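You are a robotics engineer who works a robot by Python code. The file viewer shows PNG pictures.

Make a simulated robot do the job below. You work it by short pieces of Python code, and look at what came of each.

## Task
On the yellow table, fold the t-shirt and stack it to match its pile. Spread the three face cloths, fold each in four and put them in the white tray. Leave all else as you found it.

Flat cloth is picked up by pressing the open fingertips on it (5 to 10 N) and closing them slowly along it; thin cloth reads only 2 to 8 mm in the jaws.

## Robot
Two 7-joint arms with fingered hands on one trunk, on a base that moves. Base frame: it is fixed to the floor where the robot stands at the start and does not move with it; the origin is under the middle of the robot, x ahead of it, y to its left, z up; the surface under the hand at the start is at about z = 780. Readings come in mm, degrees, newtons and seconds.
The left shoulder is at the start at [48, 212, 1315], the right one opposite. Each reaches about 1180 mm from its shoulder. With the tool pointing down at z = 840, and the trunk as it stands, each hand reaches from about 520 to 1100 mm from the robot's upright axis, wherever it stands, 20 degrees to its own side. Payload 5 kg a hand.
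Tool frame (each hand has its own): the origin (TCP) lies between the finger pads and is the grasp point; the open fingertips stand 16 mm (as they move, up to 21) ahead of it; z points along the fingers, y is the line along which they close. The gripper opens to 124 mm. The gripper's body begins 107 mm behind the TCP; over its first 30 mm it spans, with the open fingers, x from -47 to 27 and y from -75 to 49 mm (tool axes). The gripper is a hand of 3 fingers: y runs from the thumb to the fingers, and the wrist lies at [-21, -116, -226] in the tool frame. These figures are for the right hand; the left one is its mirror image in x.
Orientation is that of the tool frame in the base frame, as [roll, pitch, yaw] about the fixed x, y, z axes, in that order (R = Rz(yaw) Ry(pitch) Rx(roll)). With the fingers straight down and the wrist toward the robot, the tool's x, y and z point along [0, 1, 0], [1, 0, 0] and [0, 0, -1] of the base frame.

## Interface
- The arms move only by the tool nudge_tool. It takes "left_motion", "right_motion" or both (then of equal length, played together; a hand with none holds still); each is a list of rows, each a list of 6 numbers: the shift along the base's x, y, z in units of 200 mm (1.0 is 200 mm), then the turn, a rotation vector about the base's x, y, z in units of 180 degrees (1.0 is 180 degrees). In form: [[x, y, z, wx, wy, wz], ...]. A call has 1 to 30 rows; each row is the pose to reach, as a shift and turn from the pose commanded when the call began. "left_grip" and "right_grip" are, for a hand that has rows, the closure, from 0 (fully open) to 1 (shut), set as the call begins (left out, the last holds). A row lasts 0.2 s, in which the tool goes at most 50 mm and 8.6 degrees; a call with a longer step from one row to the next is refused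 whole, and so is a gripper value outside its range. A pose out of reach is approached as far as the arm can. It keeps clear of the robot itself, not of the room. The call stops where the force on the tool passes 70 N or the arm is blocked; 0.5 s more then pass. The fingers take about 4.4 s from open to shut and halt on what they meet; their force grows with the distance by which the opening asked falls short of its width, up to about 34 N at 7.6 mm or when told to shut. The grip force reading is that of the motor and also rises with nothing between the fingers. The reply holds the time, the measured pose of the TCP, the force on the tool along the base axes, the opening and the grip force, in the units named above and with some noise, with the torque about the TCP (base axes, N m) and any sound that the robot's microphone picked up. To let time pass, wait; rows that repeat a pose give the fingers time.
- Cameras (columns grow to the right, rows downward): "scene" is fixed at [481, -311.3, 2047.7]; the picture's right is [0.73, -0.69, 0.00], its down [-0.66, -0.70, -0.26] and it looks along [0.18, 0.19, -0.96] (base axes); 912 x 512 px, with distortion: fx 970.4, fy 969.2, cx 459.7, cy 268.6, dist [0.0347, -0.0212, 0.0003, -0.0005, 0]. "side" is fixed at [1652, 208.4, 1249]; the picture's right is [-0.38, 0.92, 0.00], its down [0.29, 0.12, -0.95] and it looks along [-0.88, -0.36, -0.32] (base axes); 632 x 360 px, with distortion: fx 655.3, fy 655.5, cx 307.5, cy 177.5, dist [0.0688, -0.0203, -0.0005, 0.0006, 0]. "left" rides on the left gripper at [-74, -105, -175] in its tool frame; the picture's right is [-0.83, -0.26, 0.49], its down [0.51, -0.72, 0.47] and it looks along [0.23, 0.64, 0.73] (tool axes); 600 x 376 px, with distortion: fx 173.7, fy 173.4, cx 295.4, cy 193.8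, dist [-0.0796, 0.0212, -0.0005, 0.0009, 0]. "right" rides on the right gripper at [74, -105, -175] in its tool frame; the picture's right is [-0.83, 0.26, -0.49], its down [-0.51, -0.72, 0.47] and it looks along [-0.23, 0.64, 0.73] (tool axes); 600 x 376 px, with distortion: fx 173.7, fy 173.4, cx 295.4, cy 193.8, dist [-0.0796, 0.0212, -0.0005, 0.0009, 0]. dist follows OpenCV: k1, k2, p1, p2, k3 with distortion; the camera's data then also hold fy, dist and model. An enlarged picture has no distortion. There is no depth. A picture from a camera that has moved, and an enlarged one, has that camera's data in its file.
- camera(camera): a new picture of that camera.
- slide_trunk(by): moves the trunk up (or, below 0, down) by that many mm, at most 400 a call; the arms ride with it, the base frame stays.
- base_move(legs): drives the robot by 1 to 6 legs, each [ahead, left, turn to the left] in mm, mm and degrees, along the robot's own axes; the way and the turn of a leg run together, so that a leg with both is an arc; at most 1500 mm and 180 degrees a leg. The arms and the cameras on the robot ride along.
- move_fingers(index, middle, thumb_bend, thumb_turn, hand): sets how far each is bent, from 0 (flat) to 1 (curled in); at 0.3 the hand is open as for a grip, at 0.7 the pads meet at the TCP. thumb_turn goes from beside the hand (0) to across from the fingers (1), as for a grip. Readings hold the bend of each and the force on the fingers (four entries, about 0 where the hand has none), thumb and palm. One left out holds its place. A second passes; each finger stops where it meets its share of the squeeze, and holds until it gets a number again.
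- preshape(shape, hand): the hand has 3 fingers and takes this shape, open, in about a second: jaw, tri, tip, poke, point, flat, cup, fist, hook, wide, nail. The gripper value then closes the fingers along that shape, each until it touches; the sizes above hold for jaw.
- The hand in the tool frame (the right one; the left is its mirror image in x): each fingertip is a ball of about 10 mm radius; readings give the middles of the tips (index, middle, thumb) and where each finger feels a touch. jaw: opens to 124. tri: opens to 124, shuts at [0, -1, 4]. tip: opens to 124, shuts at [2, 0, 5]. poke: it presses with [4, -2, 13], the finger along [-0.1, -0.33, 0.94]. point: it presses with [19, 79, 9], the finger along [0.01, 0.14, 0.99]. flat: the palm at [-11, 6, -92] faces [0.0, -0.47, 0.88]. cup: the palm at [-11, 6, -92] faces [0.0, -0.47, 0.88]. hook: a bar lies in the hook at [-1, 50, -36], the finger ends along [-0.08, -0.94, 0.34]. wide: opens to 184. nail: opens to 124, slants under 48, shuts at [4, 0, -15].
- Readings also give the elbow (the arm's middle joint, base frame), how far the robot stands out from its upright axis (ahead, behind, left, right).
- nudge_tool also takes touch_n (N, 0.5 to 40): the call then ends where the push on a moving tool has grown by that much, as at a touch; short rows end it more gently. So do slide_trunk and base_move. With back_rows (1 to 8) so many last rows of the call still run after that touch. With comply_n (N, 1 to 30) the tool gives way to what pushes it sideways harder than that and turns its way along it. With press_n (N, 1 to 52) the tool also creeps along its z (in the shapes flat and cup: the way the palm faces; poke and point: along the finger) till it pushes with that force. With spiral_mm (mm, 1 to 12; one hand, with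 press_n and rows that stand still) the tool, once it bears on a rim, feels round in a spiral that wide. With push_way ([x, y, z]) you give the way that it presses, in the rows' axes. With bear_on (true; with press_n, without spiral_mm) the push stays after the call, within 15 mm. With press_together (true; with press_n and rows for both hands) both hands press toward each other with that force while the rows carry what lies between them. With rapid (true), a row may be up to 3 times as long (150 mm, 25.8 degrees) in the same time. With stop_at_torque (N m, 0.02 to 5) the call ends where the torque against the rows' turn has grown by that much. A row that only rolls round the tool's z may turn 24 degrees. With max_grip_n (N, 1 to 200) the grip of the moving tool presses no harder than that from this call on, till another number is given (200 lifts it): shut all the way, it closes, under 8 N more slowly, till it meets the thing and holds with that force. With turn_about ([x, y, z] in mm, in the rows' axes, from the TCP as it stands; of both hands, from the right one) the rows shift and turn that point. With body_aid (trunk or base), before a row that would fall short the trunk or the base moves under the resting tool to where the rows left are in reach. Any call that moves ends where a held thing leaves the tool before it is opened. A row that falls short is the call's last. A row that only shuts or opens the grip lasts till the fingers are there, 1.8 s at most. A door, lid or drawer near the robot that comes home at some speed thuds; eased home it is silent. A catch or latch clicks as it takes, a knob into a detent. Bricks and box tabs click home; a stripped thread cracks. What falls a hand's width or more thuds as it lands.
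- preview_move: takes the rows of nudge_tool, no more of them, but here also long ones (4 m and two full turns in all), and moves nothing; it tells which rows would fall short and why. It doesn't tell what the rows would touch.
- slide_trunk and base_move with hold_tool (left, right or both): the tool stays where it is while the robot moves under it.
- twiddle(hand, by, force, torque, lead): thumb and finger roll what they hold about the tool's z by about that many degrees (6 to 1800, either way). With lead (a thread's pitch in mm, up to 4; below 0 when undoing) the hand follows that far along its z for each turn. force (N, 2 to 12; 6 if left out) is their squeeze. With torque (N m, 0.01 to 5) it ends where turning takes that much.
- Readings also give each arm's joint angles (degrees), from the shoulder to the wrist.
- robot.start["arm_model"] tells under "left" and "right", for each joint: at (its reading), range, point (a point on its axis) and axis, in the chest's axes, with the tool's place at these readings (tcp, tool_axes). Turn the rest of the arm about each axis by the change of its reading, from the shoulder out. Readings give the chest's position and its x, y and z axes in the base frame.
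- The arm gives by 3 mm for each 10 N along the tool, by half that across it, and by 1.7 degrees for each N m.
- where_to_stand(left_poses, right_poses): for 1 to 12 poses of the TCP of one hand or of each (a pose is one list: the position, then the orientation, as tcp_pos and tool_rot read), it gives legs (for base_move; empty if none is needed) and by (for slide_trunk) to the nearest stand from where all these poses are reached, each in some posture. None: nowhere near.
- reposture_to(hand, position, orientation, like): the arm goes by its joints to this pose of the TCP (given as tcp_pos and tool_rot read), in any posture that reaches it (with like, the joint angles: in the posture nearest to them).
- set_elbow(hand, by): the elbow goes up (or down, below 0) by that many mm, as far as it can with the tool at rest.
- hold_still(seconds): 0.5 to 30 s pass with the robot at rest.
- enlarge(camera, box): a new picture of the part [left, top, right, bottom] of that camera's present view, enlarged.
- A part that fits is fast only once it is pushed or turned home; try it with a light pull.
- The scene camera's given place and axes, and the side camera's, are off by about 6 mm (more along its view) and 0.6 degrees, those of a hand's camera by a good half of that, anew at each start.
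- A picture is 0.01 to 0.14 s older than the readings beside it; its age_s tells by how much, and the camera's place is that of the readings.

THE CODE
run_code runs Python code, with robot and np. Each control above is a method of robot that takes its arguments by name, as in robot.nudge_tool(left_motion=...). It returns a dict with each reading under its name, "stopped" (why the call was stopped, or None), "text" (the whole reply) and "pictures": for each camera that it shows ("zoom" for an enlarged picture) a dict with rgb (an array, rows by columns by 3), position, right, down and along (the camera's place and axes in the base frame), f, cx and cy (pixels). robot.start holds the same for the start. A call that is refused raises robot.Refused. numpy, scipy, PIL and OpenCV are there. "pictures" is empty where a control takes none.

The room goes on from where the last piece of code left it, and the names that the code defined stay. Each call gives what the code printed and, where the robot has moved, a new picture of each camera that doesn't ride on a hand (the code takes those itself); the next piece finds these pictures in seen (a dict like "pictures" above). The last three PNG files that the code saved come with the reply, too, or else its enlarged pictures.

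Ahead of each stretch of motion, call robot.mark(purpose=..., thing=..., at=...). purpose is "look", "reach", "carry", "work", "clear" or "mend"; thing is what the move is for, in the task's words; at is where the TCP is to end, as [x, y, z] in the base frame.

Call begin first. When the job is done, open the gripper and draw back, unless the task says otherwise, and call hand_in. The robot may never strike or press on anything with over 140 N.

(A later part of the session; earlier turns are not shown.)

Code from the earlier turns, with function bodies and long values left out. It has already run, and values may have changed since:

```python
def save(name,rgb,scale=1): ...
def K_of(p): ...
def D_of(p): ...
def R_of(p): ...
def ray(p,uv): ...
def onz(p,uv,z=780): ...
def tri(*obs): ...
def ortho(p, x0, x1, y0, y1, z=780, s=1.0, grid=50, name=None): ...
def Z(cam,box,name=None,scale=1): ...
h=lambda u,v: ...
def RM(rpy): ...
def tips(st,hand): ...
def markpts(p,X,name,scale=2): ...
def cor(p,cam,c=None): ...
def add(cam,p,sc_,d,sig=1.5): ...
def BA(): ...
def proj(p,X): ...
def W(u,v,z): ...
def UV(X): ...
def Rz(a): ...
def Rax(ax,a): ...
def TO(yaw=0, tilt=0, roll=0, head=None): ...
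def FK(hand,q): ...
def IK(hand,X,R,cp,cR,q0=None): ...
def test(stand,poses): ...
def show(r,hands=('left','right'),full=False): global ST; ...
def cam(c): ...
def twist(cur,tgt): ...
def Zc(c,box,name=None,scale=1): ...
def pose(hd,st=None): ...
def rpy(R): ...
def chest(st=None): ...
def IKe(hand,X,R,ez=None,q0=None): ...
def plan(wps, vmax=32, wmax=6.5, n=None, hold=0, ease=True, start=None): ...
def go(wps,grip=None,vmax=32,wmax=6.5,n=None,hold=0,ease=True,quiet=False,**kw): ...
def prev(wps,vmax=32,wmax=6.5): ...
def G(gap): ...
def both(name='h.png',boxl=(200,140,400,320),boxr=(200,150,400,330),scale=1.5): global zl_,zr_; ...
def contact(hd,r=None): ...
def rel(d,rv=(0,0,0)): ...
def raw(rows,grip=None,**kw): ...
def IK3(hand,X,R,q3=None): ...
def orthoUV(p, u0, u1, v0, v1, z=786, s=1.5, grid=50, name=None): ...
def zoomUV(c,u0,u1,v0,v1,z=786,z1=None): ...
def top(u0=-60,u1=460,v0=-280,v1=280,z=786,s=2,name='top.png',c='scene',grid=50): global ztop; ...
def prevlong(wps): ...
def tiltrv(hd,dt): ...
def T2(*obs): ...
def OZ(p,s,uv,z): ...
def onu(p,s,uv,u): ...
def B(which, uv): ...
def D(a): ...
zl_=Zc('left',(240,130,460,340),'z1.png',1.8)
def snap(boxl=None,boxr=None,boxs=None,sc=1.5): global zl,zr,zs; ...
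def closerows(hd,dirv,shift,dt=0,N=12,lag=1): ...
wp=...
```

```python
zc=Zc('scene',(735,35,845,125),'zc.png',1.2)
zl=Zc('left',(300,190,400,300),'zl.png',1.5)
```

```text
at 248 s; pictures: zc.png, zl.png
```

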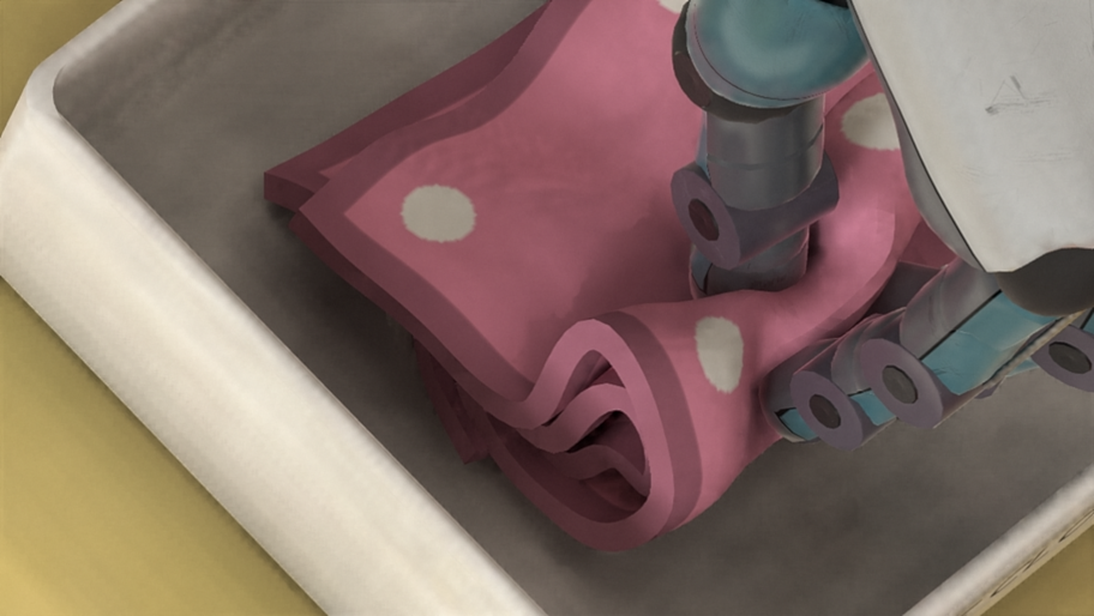

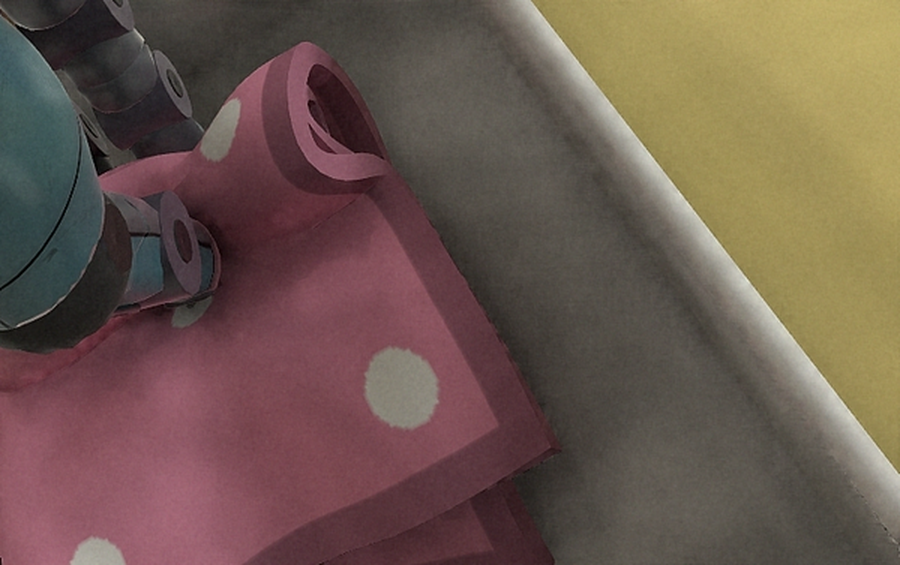

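```python
zc=Zc('scene',(758,70,812,116))
def bright(im,g=0.55): return (255*(np.clip(im.astype(float)/255,0,1)**g)).astype(np.uint8)
ims=[Zc('scene',(758,70,812,116))['rgb'].astype(float) for _ in range(3)]
save('zc.png',bright(np.mean(ims,0)),1.2)
```

```text
at 248 s; pictures: zc.png
```

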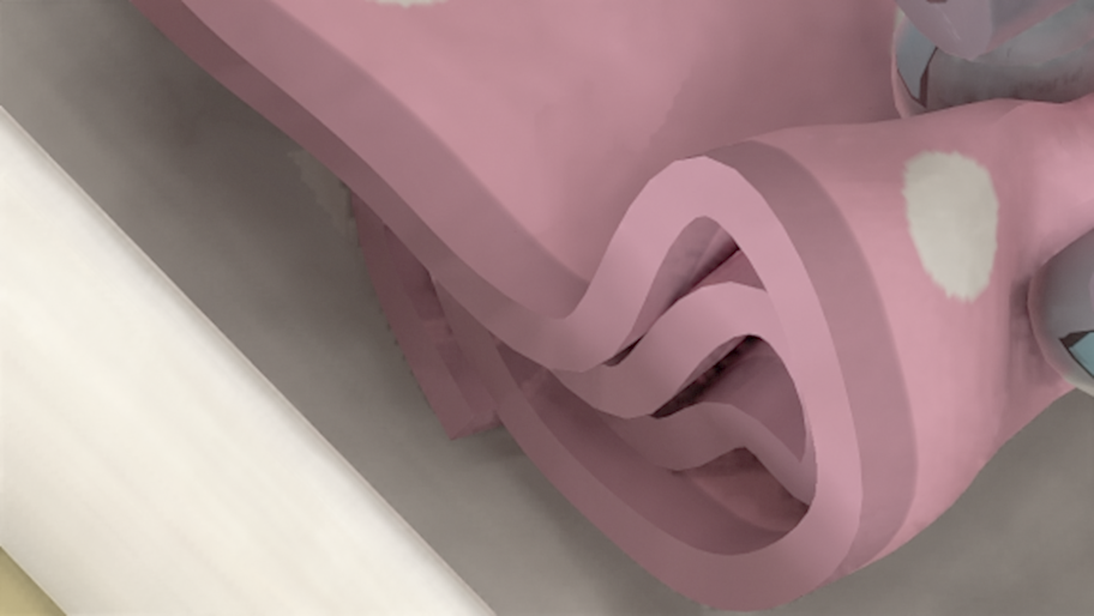

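```python
robot.mark(purpose='mend',thing='folded pink face cloth: drape again to untuck a corner',at=W(553,128,824).tolist())
wp={'left':[(W(550,140,868),TO(0,-14)),(W(546,160,912),TO(0,-24)),(W(542,186,916),TO(0,-26)),(W(540,199,896),TO(0,-26)),(W(541,195,876),TO(0,-26)),(W(548,164,866),TO(0,-24))]}
r=go(wp,vmax=14,wmax=4.5)
zl=Zc('left',(230,150,430,330),'zl.png',1.5)
zc=Zc('scene',(715,0,865,125));save('zc.png',bright(zc['rgb'],0.7),1.2)
```

```text
t 251.7 stopped: None | base [893.0, 454.6, -94.4]
  left uvz [547.8 163.5 865.2] rot [-156.1, 0.1, -4.9] F [-0.9, -0.2, -0.3] gap 0.0 gF 34.3 ff [0.1, 0.0, 0.0, 0.0, 0.0, 0.1] elb [1525.9, 188.0, 1201.9] q [71.1, 69.2, -67.5, 105.0, 66.3, -69.6, 36.1]
at 252 s; pictures: scene, side, zl.png, zc.png
```

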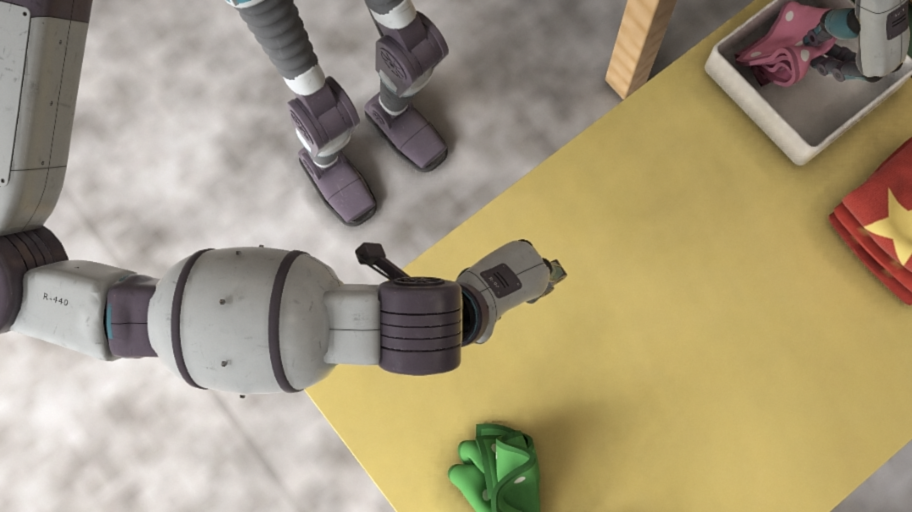

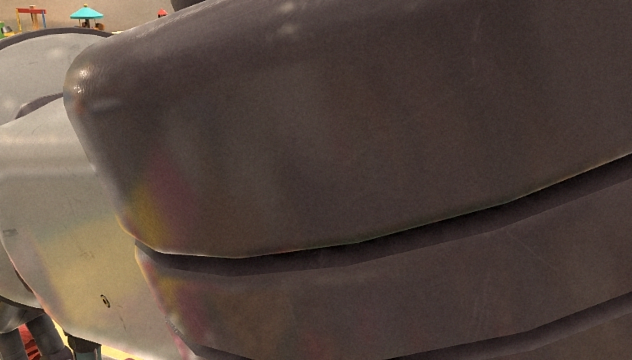

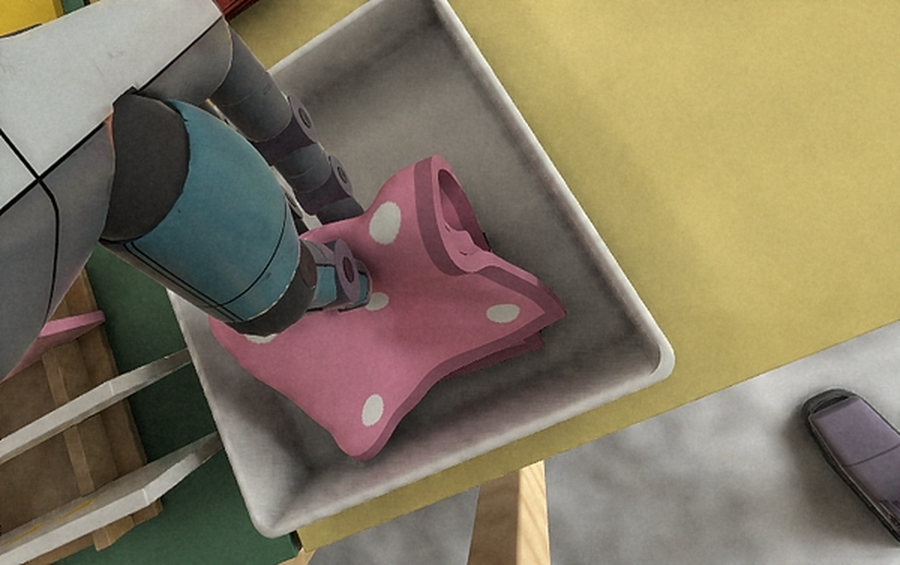

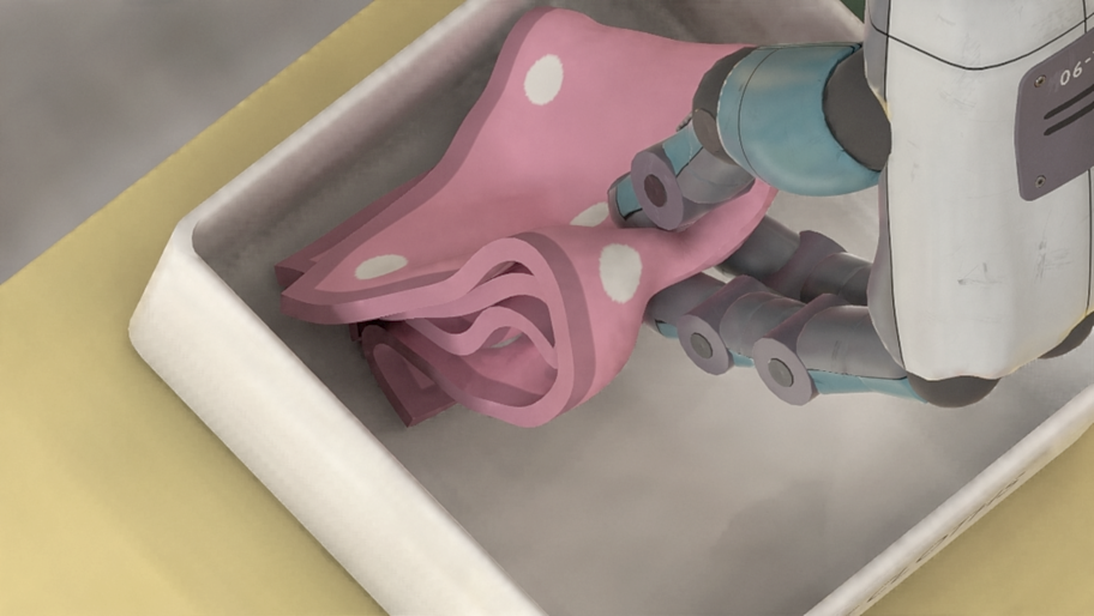

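```python
for z in (786,792,800): print(z,'tip',OZ(zc,1.2,(408,425),z),'bend',OZ(zc,1.2,(368,335),z), 'top3',OZ(zc,1.2,(275,268),z),OZ(zc,1.2,(282,298),z))
print('top corner',T2((zc,1.2,(282,296)),(zl,1.5,(566,315))))
print('2nd corner',T2((zc,1.2,(275,268)),(zl,1.5,(542,346))))
print('tube',T2((zc,1.2,(545,8)),(zl,1.5,(358,460))))
print('tip?',T2((zc,1.2,(408,425)),(zl,1.5,(487,232))))
ims=[Zc('scene',(745,52,800,98)) for _ in range(3)];zc2=ims[0]
save('zc.png',bright(np.mean([p['rgb'].astype(float) for p in ims],0),0.5),1.2)
zr=Zc('right',(250,80,330,150));save('zr.png',bright(zr['rgb'],0.8),1.5)
```

```text
786 tip [500. 195. 786.] bend [510. 223. 786.] top3 [504. 256. 786.] [499. 247. 786.]
792 tip [496. 194. 792.] bend [507. 222. 792.] top3 [501. 254. 792.] [496. 246. 792.]
800 tip [492. 192. 800.] bend [502. 220. 800.] top3 [496. 253. 800.] [491. 244. 800.]
top corner (array([482., 241., 817.]), [0.0, 0.0])
2nd corner (array([501., 254., 792.]), [0.3, 0.3])
tube (array([602., 260., 820.]), [0.0, 0.0])
tip? (array([496., 194., 793.]), [0.2, 0.2])
at 252 s; pictures: zc.png, zr.png
```

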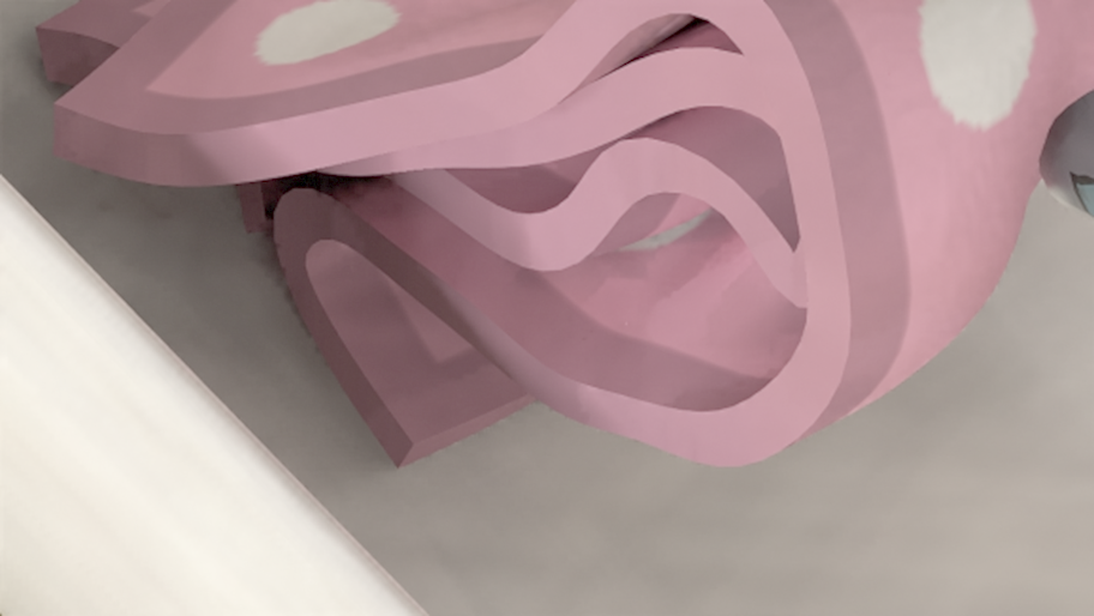

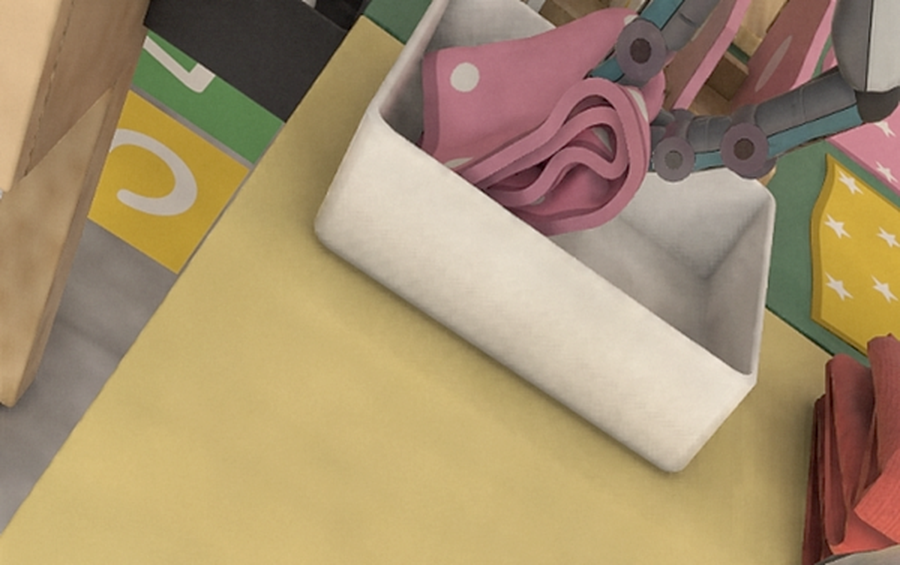

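```python
wp={'left':[(W(548,160,900),TO(0,-24)),(W(549,190,940),TO(0,-24)),(W(551,245,955),TO(0,-24)),(W(553,276,942),TO(0,-24)),(W(553,262,916),TO(0,-24)),(W(553,226,880),TO(0,-22))]}
prev(wp,vmax=20)
r=go(wp,vmax=20,wmax=4.5)
zl=Zc('left',(230,150,430,330),'zl.png',1.5)
zr=Zc('right',(235,55,335,145));save('zr.png',bright(zr['rgb'],0.8),1.5)
```

```text
15 rows: every row is in reach
left fingertips at the last pose, as now bent (base frame): [[1262.0, -124.0, 874.0], [1287.0, -124.0, 874.0], [1272.0, -101.0, 883.0]]
t 255.1 stopped: None | base [893.0, 454.6, -94.4]
  left uvz [554.3 226.3 880. ] rot [-158.0, -0.3, -4.8] F [-0.5, -0.1, 0.0] gap 0.0 gF 34.0 ff [0.0, 0.0, 0.0, 0.0, 0.0, 0.1] elb [1555.0, 239.8, 1236.9] q [68.6, 77.4, -68.2, 115.3, 64.4, -66.0, 40.6]
at 255 s; pictures: scene, side, zl.png, zr.png
```

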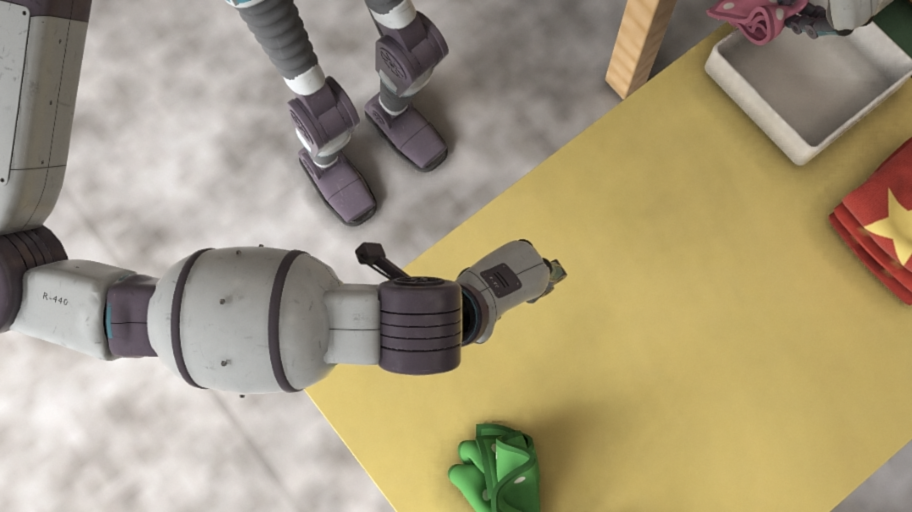

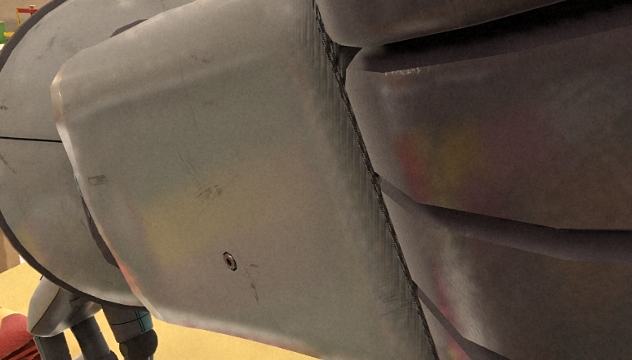

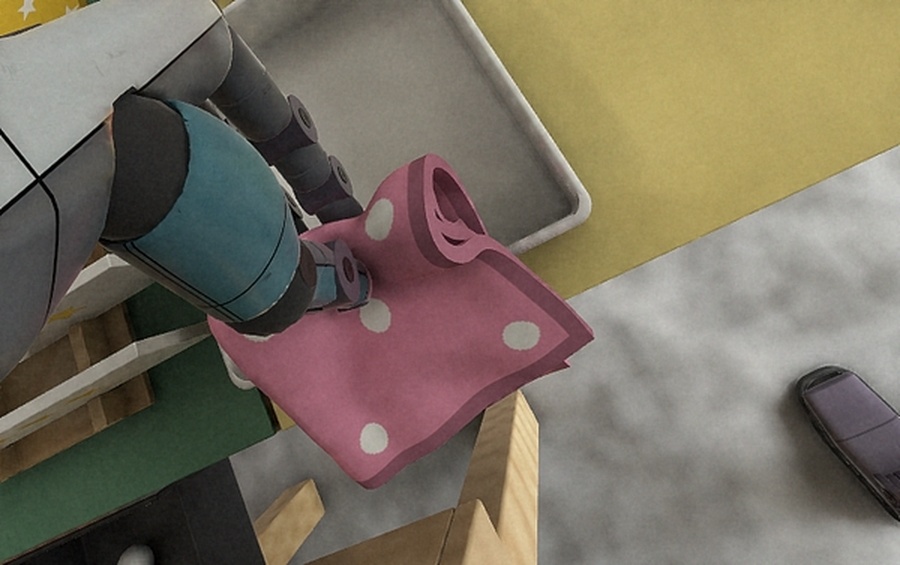

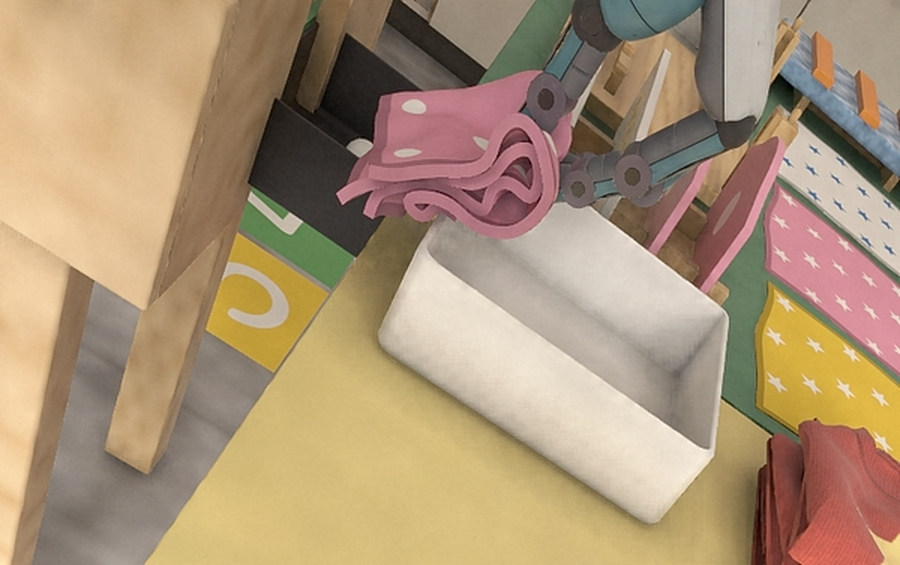

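```python
ims=[Zc('right',(260,75,310,110)) for _ in range(3)];zr2=ims[0]
save('zr.png',bright(np.mean([p['rgb'].astype(float) for p in ims],0),0.7),1.6)
ims=[Zc('scene',(700,0,790,55)) for _ in range(3)];zc2=ims[0]
save('zc.png',bright(np.mean([p['rgb'].astype(float) for p in ims],0),0.6),1.2)
```

```text
at 255 s; pictures: zr.png, zc.png
```

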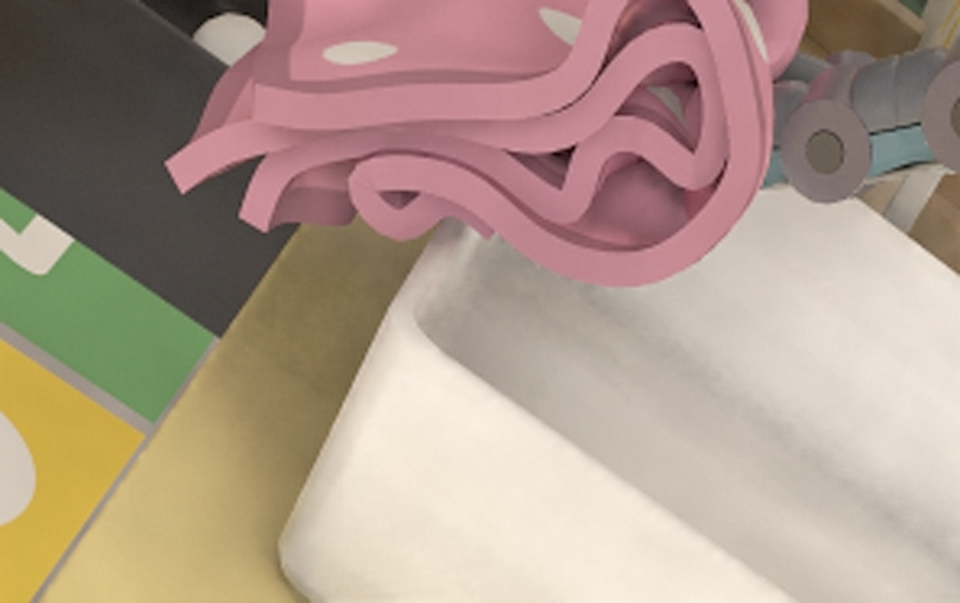

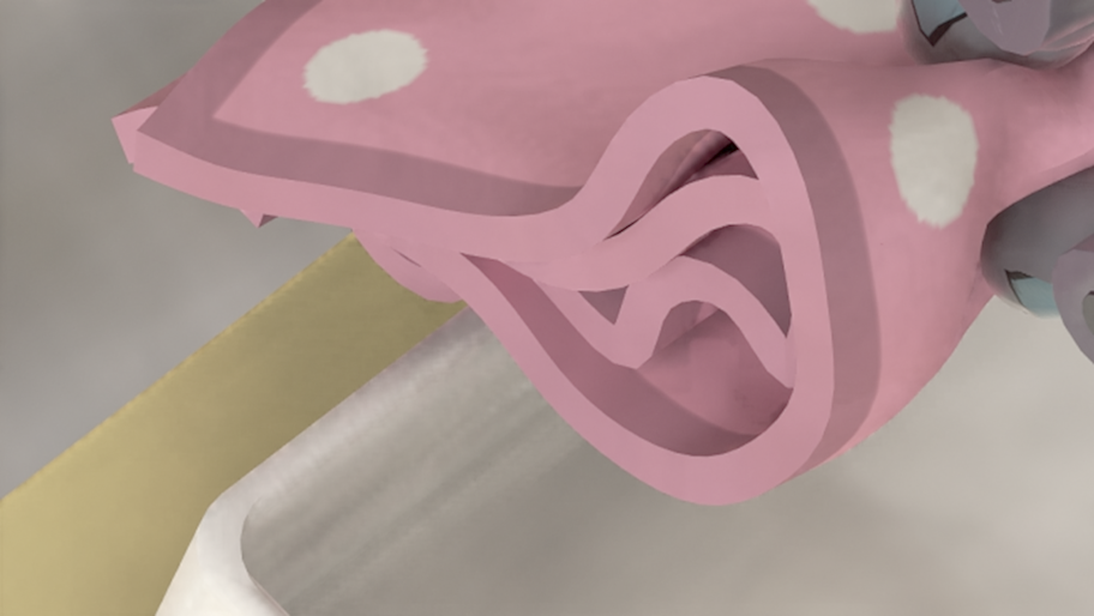

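```python
r=go({'left':[(W(553,258,922),TO(0,-24)),(W(553,298,930),TO(0,-28))]},vmax=18,wmax=4.5,hold=1)
zl=Zc('left',(230,150,430,330),'zl.png',1.5)
zr=Zc('right',(235,45,325,125));save('zr.png',bright(zr['rgb'],0.8),1.5)
```

```text
t 257.4 stopped: None | base [893.0, 454.6, -94.4]
  left uvz [552.4 297.6 929.5] rot [-152.3, 0.0, -5.0] F [-0.6, -0.2, -0.4] gap 0.0 gF 34.2 ff [0.0, 0.0, 0.0, 0.0, 0.1, 0.0] elb [1569.9, 280.0, 1275.1] q [68.9, 84.1, -65.8, 123.6, 71.7, -71.9, 40.7]
at 258 s; pictures: scene, side, zl.png, zr.png
```

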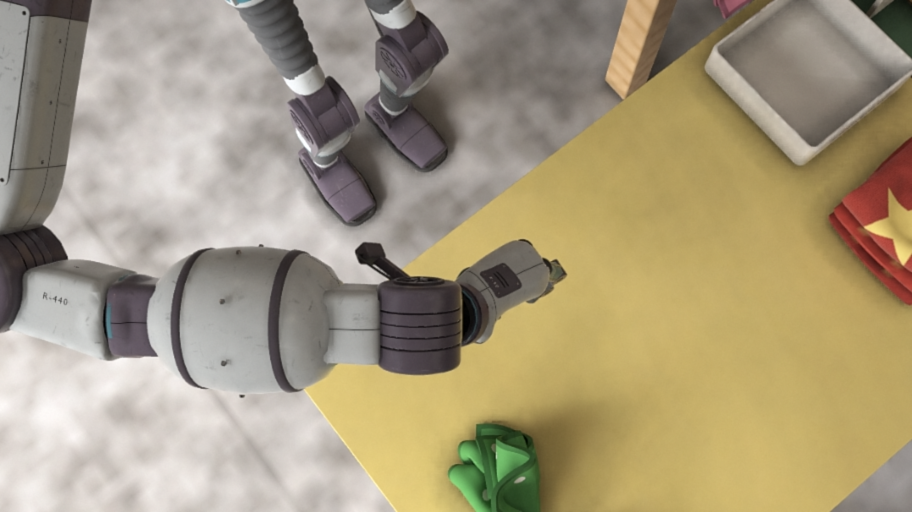

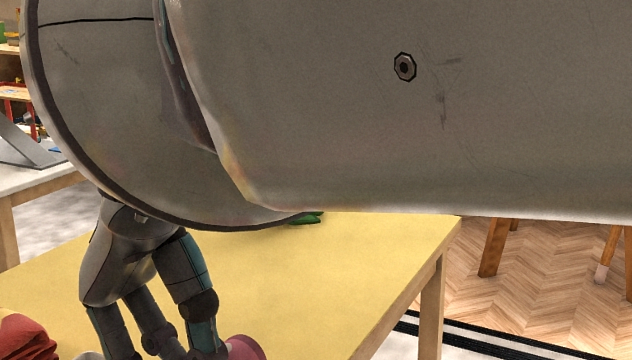

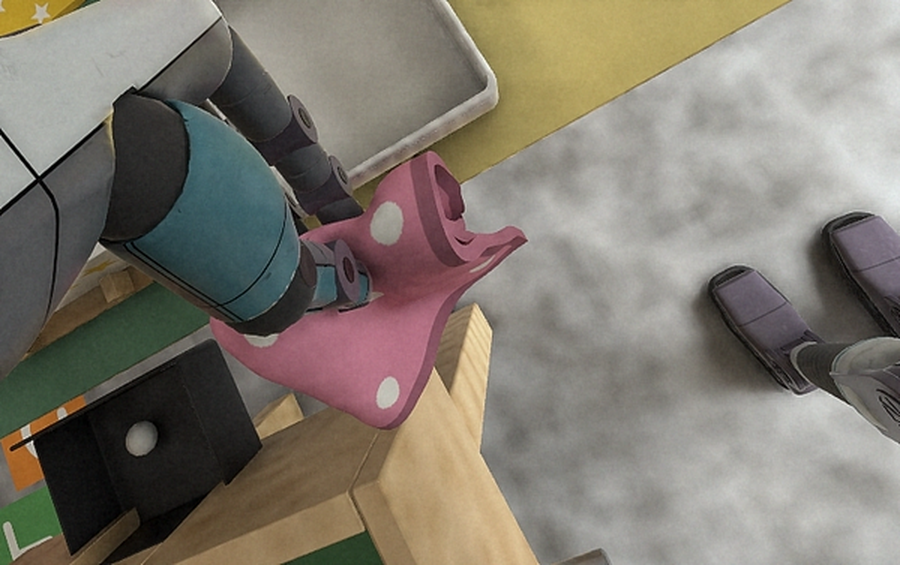

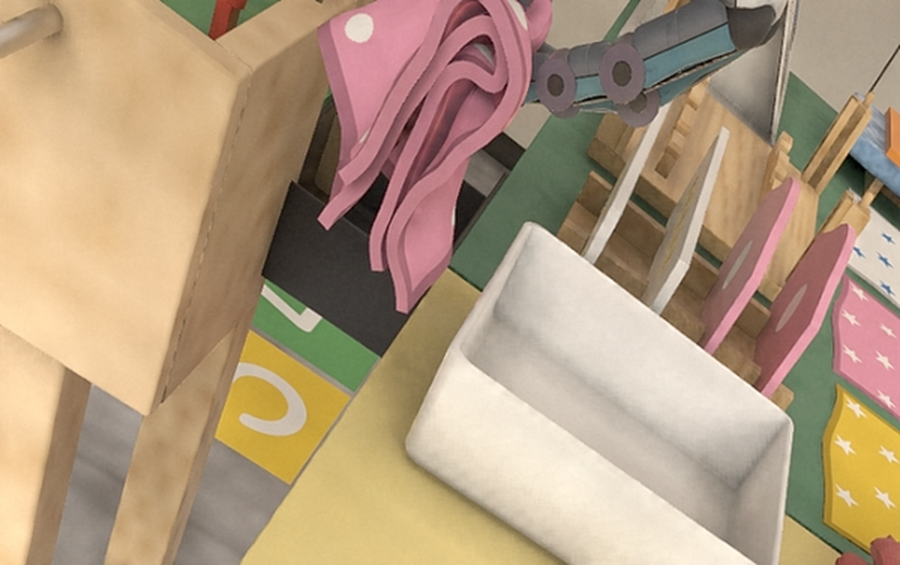

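```python
print('tip',T2((zr,1.5,(403,311)),(zl,1.5,(461,195))))
r=go({'left':[(W(553,296,908),TO(0,-26)),(W(553,266,896),TO(0,-24)),(W(553,215,872),TO(0,-20))]},vmax=16,wmax=4.5)
zl=Zc('left',(230,150,430,330),'zl.png',1.5)
ims=[Zc('right',(255,72,320,117)) for _ in range(3)];zr2=ims[0]
save('zr.png',bright(np.mean([p['rgb'].astype(float) for p in ims],0),0.7),1.6)
```

```text
tip (array([506., 305., 824.]), [4.8, 4.8])
t 261.4 stopped: None | base [893.0, 454.6, -94.4]
  left uvz [553.  215.2 872.6] rot [-160.1, 0.0, -5.1] F [-0.7, -0.1, -0.1] gap 0.0 gF 33.7 ff [0.0, 0.0, 0.1, 0.0, 0.0, 0.0] elb [1553.1, 237.9, 1233.1] q [68.4, 77.0, -68.6, 114.6, 62.8, -63.6, 41.0]
at 262 s; pictures: scene, side, zl.png, zr.png
```

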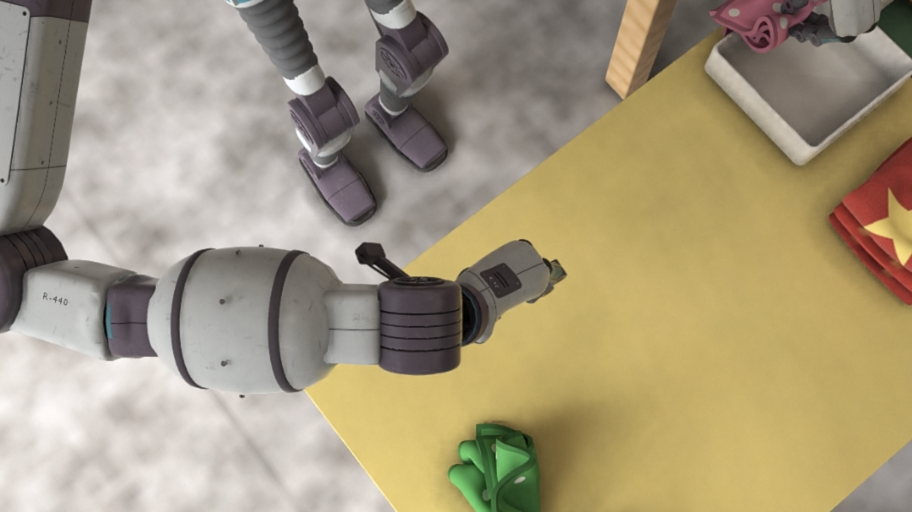

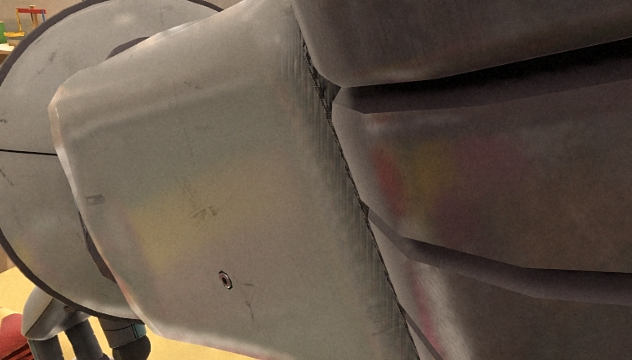

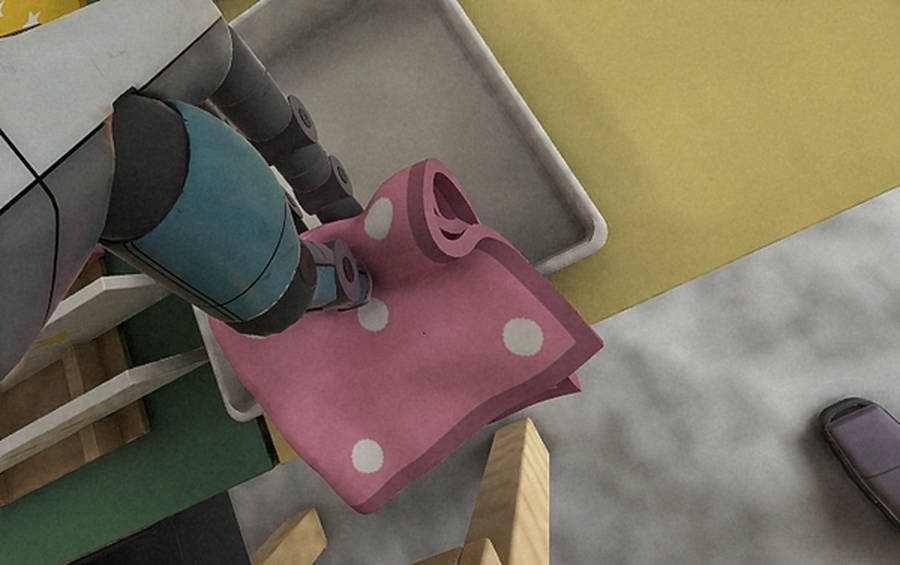

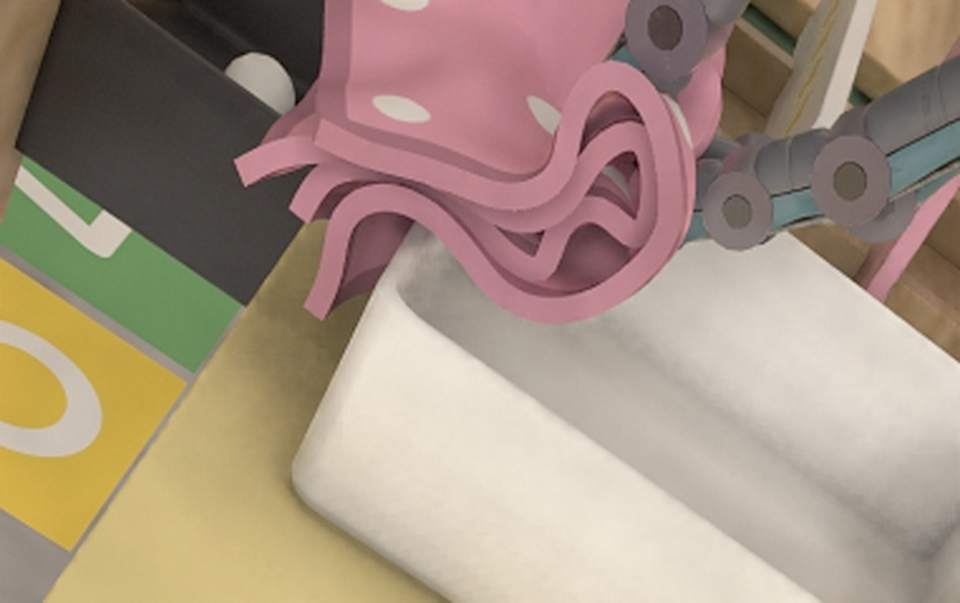

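```python
r=go({'left':[(W(553,192,848),TO(0,-16)),(W(553,172,829),TO(0,-10)),(W(553,148,823),TO(0,-3)),(W(553,127,823),TO(0,4))]},vmax=13,wmax=4.5,hold=1)
zl=Zc('left',(230,150,430,330),'zl.png',1.5)
zc=Zc('scene',(725,10,865,130));save('zc.png',bright(zc['rgb'],0.6),1.2)
```

```text
t 264.2 stopped: None | base [893.0, 454.6, -94.4]
  left uvz [553.  127.7 822.8] rot [176.4, 0.3, -5.1] F [-0.5, 0.3, 0.1] gap 0.0 gF 34.0 ff [0.0, 0.1, 0.0, 0.0, 0.1, 0.1] elb [1545.0, 236.9, 1196.9] q [58.9, 73.8, -66.9, 110.5, 32.9, -42.0, 57.4]
at 264 s; pictures: scene, side, zl.png, zc.png
```

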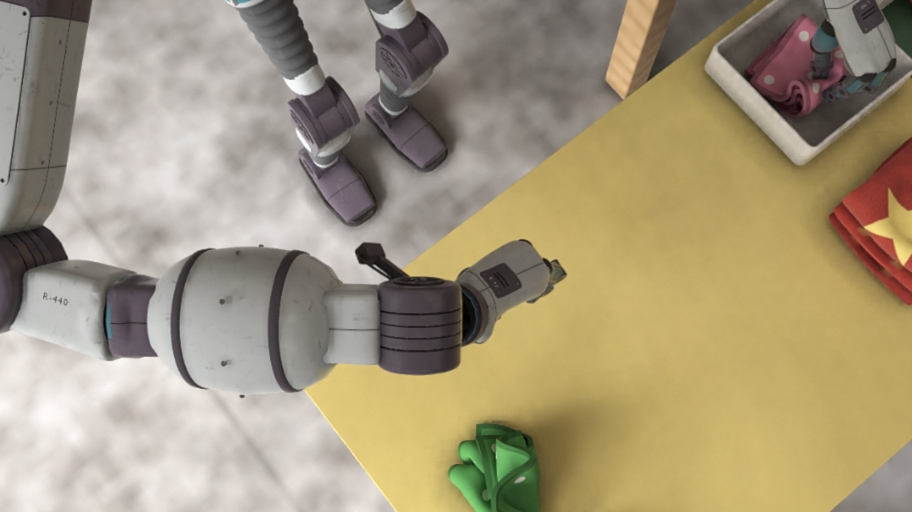

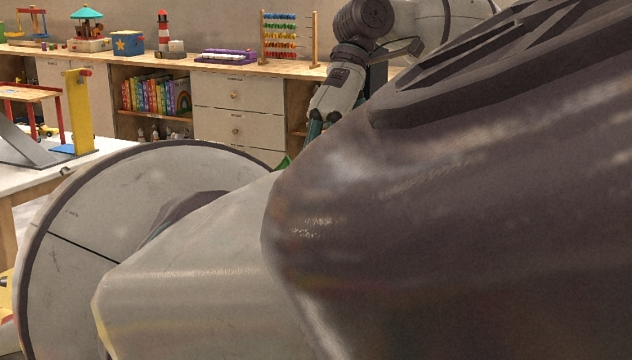

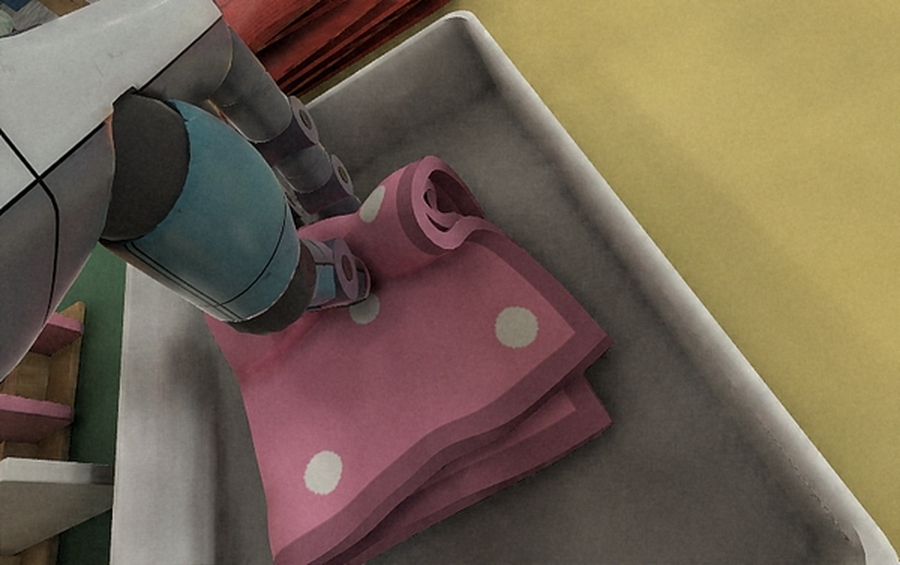

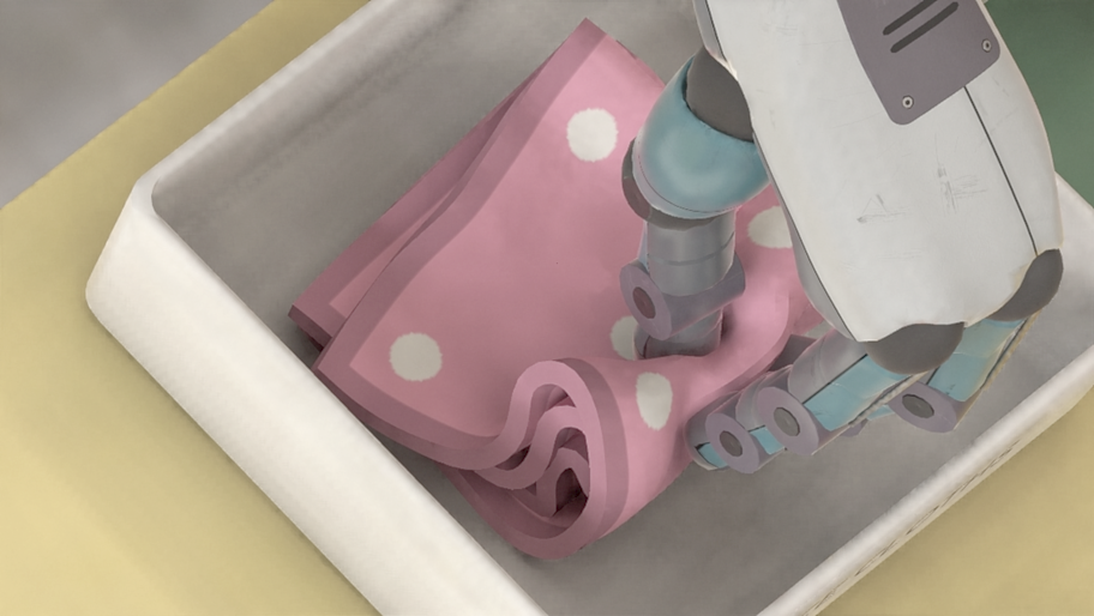

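```python
robot.mark(purpose='clear',thing='folded pink face cloth in the tray',at=W(540,140,920).tolist())
r=go({'left':[(W(553,130,827),TO(0,5))]},grip={'left':G(27)},n=5)
r=go({'left':[(W(553,133,865),TO(0,5)),(W(535,135,925),TO(-6,2))]},vmax=18,hold=1)
zl=Zc('left',(230,150,430,330),'zl.png',1.5)
zc=Zc('scene',(725,10,875,140));save('zc.png',bright(zc['rgb'],0.6),1.2)
```

```text
t 265.7 stopped: None | base [893.0, 454.6, -94.4]
  left uvz [552.7 128.9 826.6] rot [174.8, -0.1, -4.9] F [-0.7, 0.1, -0.3] gap 28.0 gF 8.9 ff [0.0, 0.0, 0.1, 0.0, 0.0, 0.0] elb [1547.0, 241.1, 1199.0] q [58.0, 74.3, -66.3, 111.5, 29.8, -41.8, 60.0]
t 267.7 stopped: None | base [893.0, 454.6, -94.4]
  left uvz [535.2 135.6 925.5] rot [177.8, -0.1, -10.8] F [-0.5, 0.0, -0.7] gap 22.4 gF 1.1 ff [0.0, 0.0, 0.0, 0.0, 0.0, 0.1] elb [1556.9, 246.0, 1240.0] q [67.0, 78.2, -65.2, 117.4, 47.8, -47.9, 45.2]
at 268 s; pictures: scene, side, zl.png, zc.png
```

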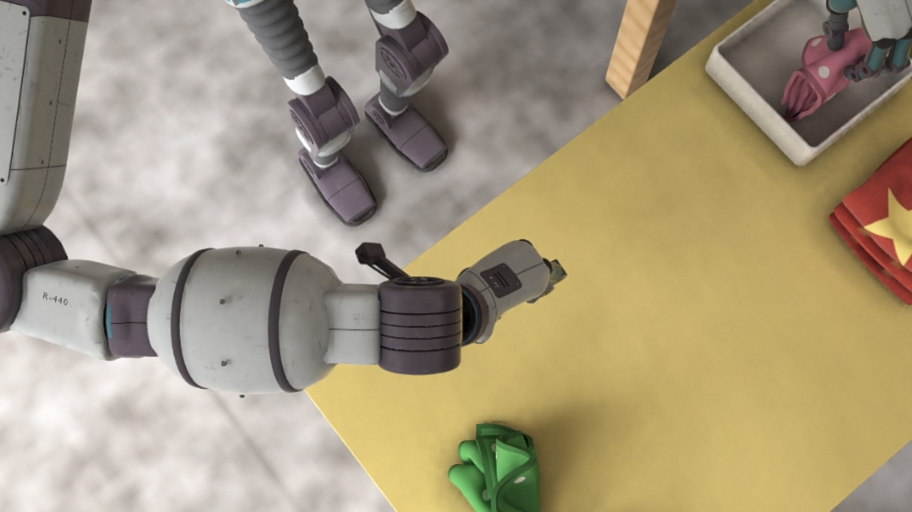

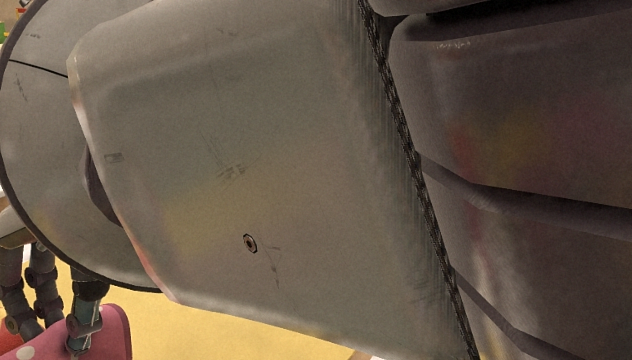

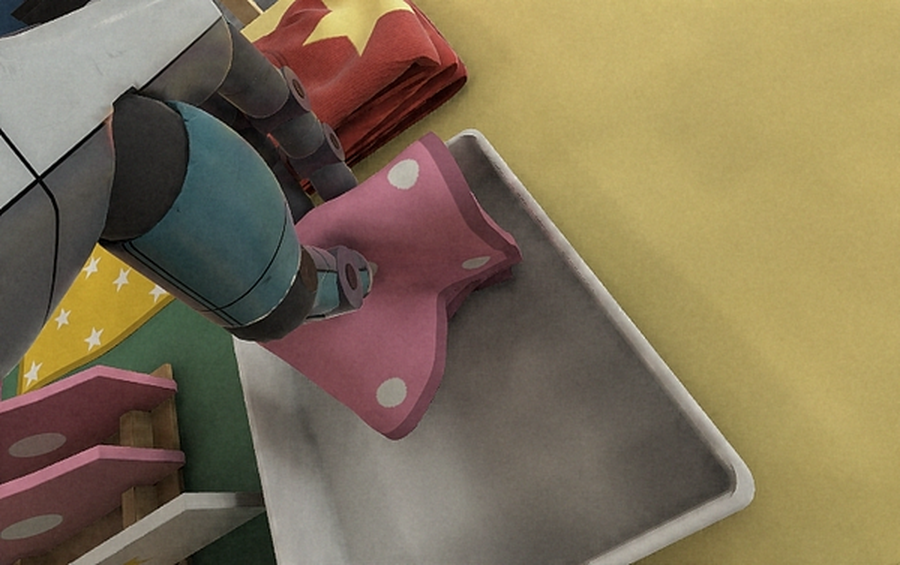

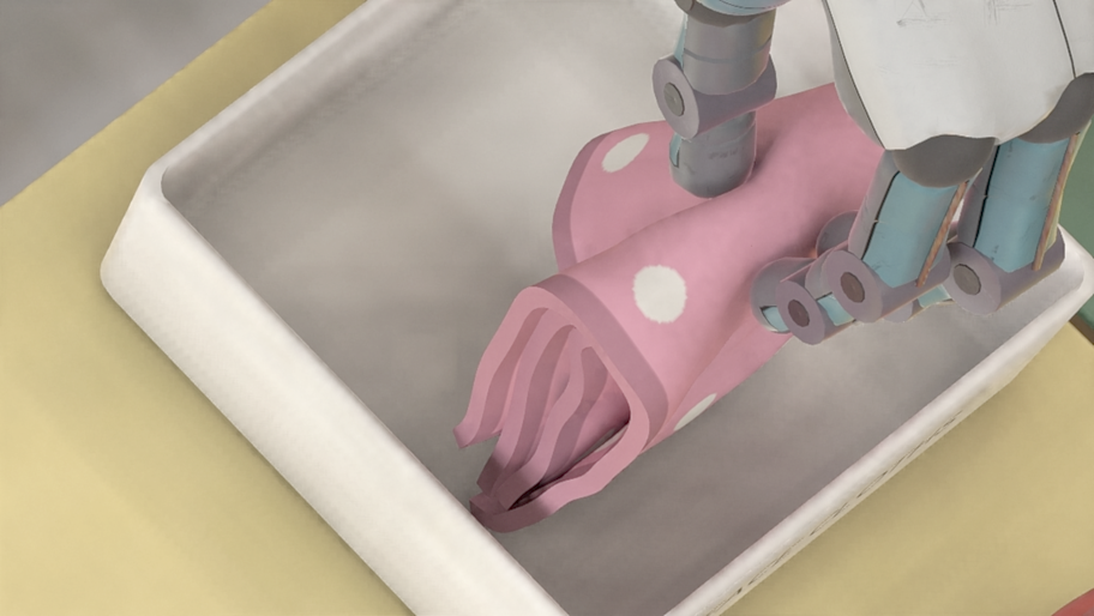

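```python
robot.mark(purpose='mend',thing='folded pink face cloth: it came up with the hand, drape it again',at=W(553,142,823).tolist())
r=raw({'left':[rel([0,0,0])]*2},grip={'left':1})
r=go({'left':[(W(543,150,958),TO(-3,-8)),(W(551,215,972),TO(0,-20)),(W(553,285,962),TO(0,-26)),(W(553,303,930),TO(0,-28))]},vmax=22,wmax=4.5,hold=1)
zl=Zc('left',(230,150,430,330),'zl.png',1.5)
zr=Zc('right',(235,45,325,125));save('zr.png',bright(zr['rgb'],0.8),1.5)
```

```text
t 269.3 stopped: None | base [893.0, 454.6, -94.4]
  left uvz [535.3 135.7 925.4] rot [177.9, 0.0, -10.7] F [-0.6, -0.1, -0.7] gap 15.6 gF 33.6 ff [0.0, 0.0, 0.0, 0.1, 0.1, 0.0] elb [1556.9, 246.0, 1240.0] q [67.0, 78.2, -65.2, 117.4, 47.8, -47.9, 45.3]
t 272.7 stopped: None | base [893.0, 454.6, -94.4]
  left uvz [552.7 303.1 930.2] rot [-151.8, 0.2, -5.1] F [-0.6, -0.3, -0.4] gap 9.6 gF 34.1 ff [0.0, 0.0, 0.0, 0.0, 0.0, 0.1] elb [1570.8, 283.0, 1276.0] q [67.4, 84.6, -64.3, 123.9, 72.2, -72.1, 40.4]
at 273 s; pictures: scene, side, zl.png, zr.png
```

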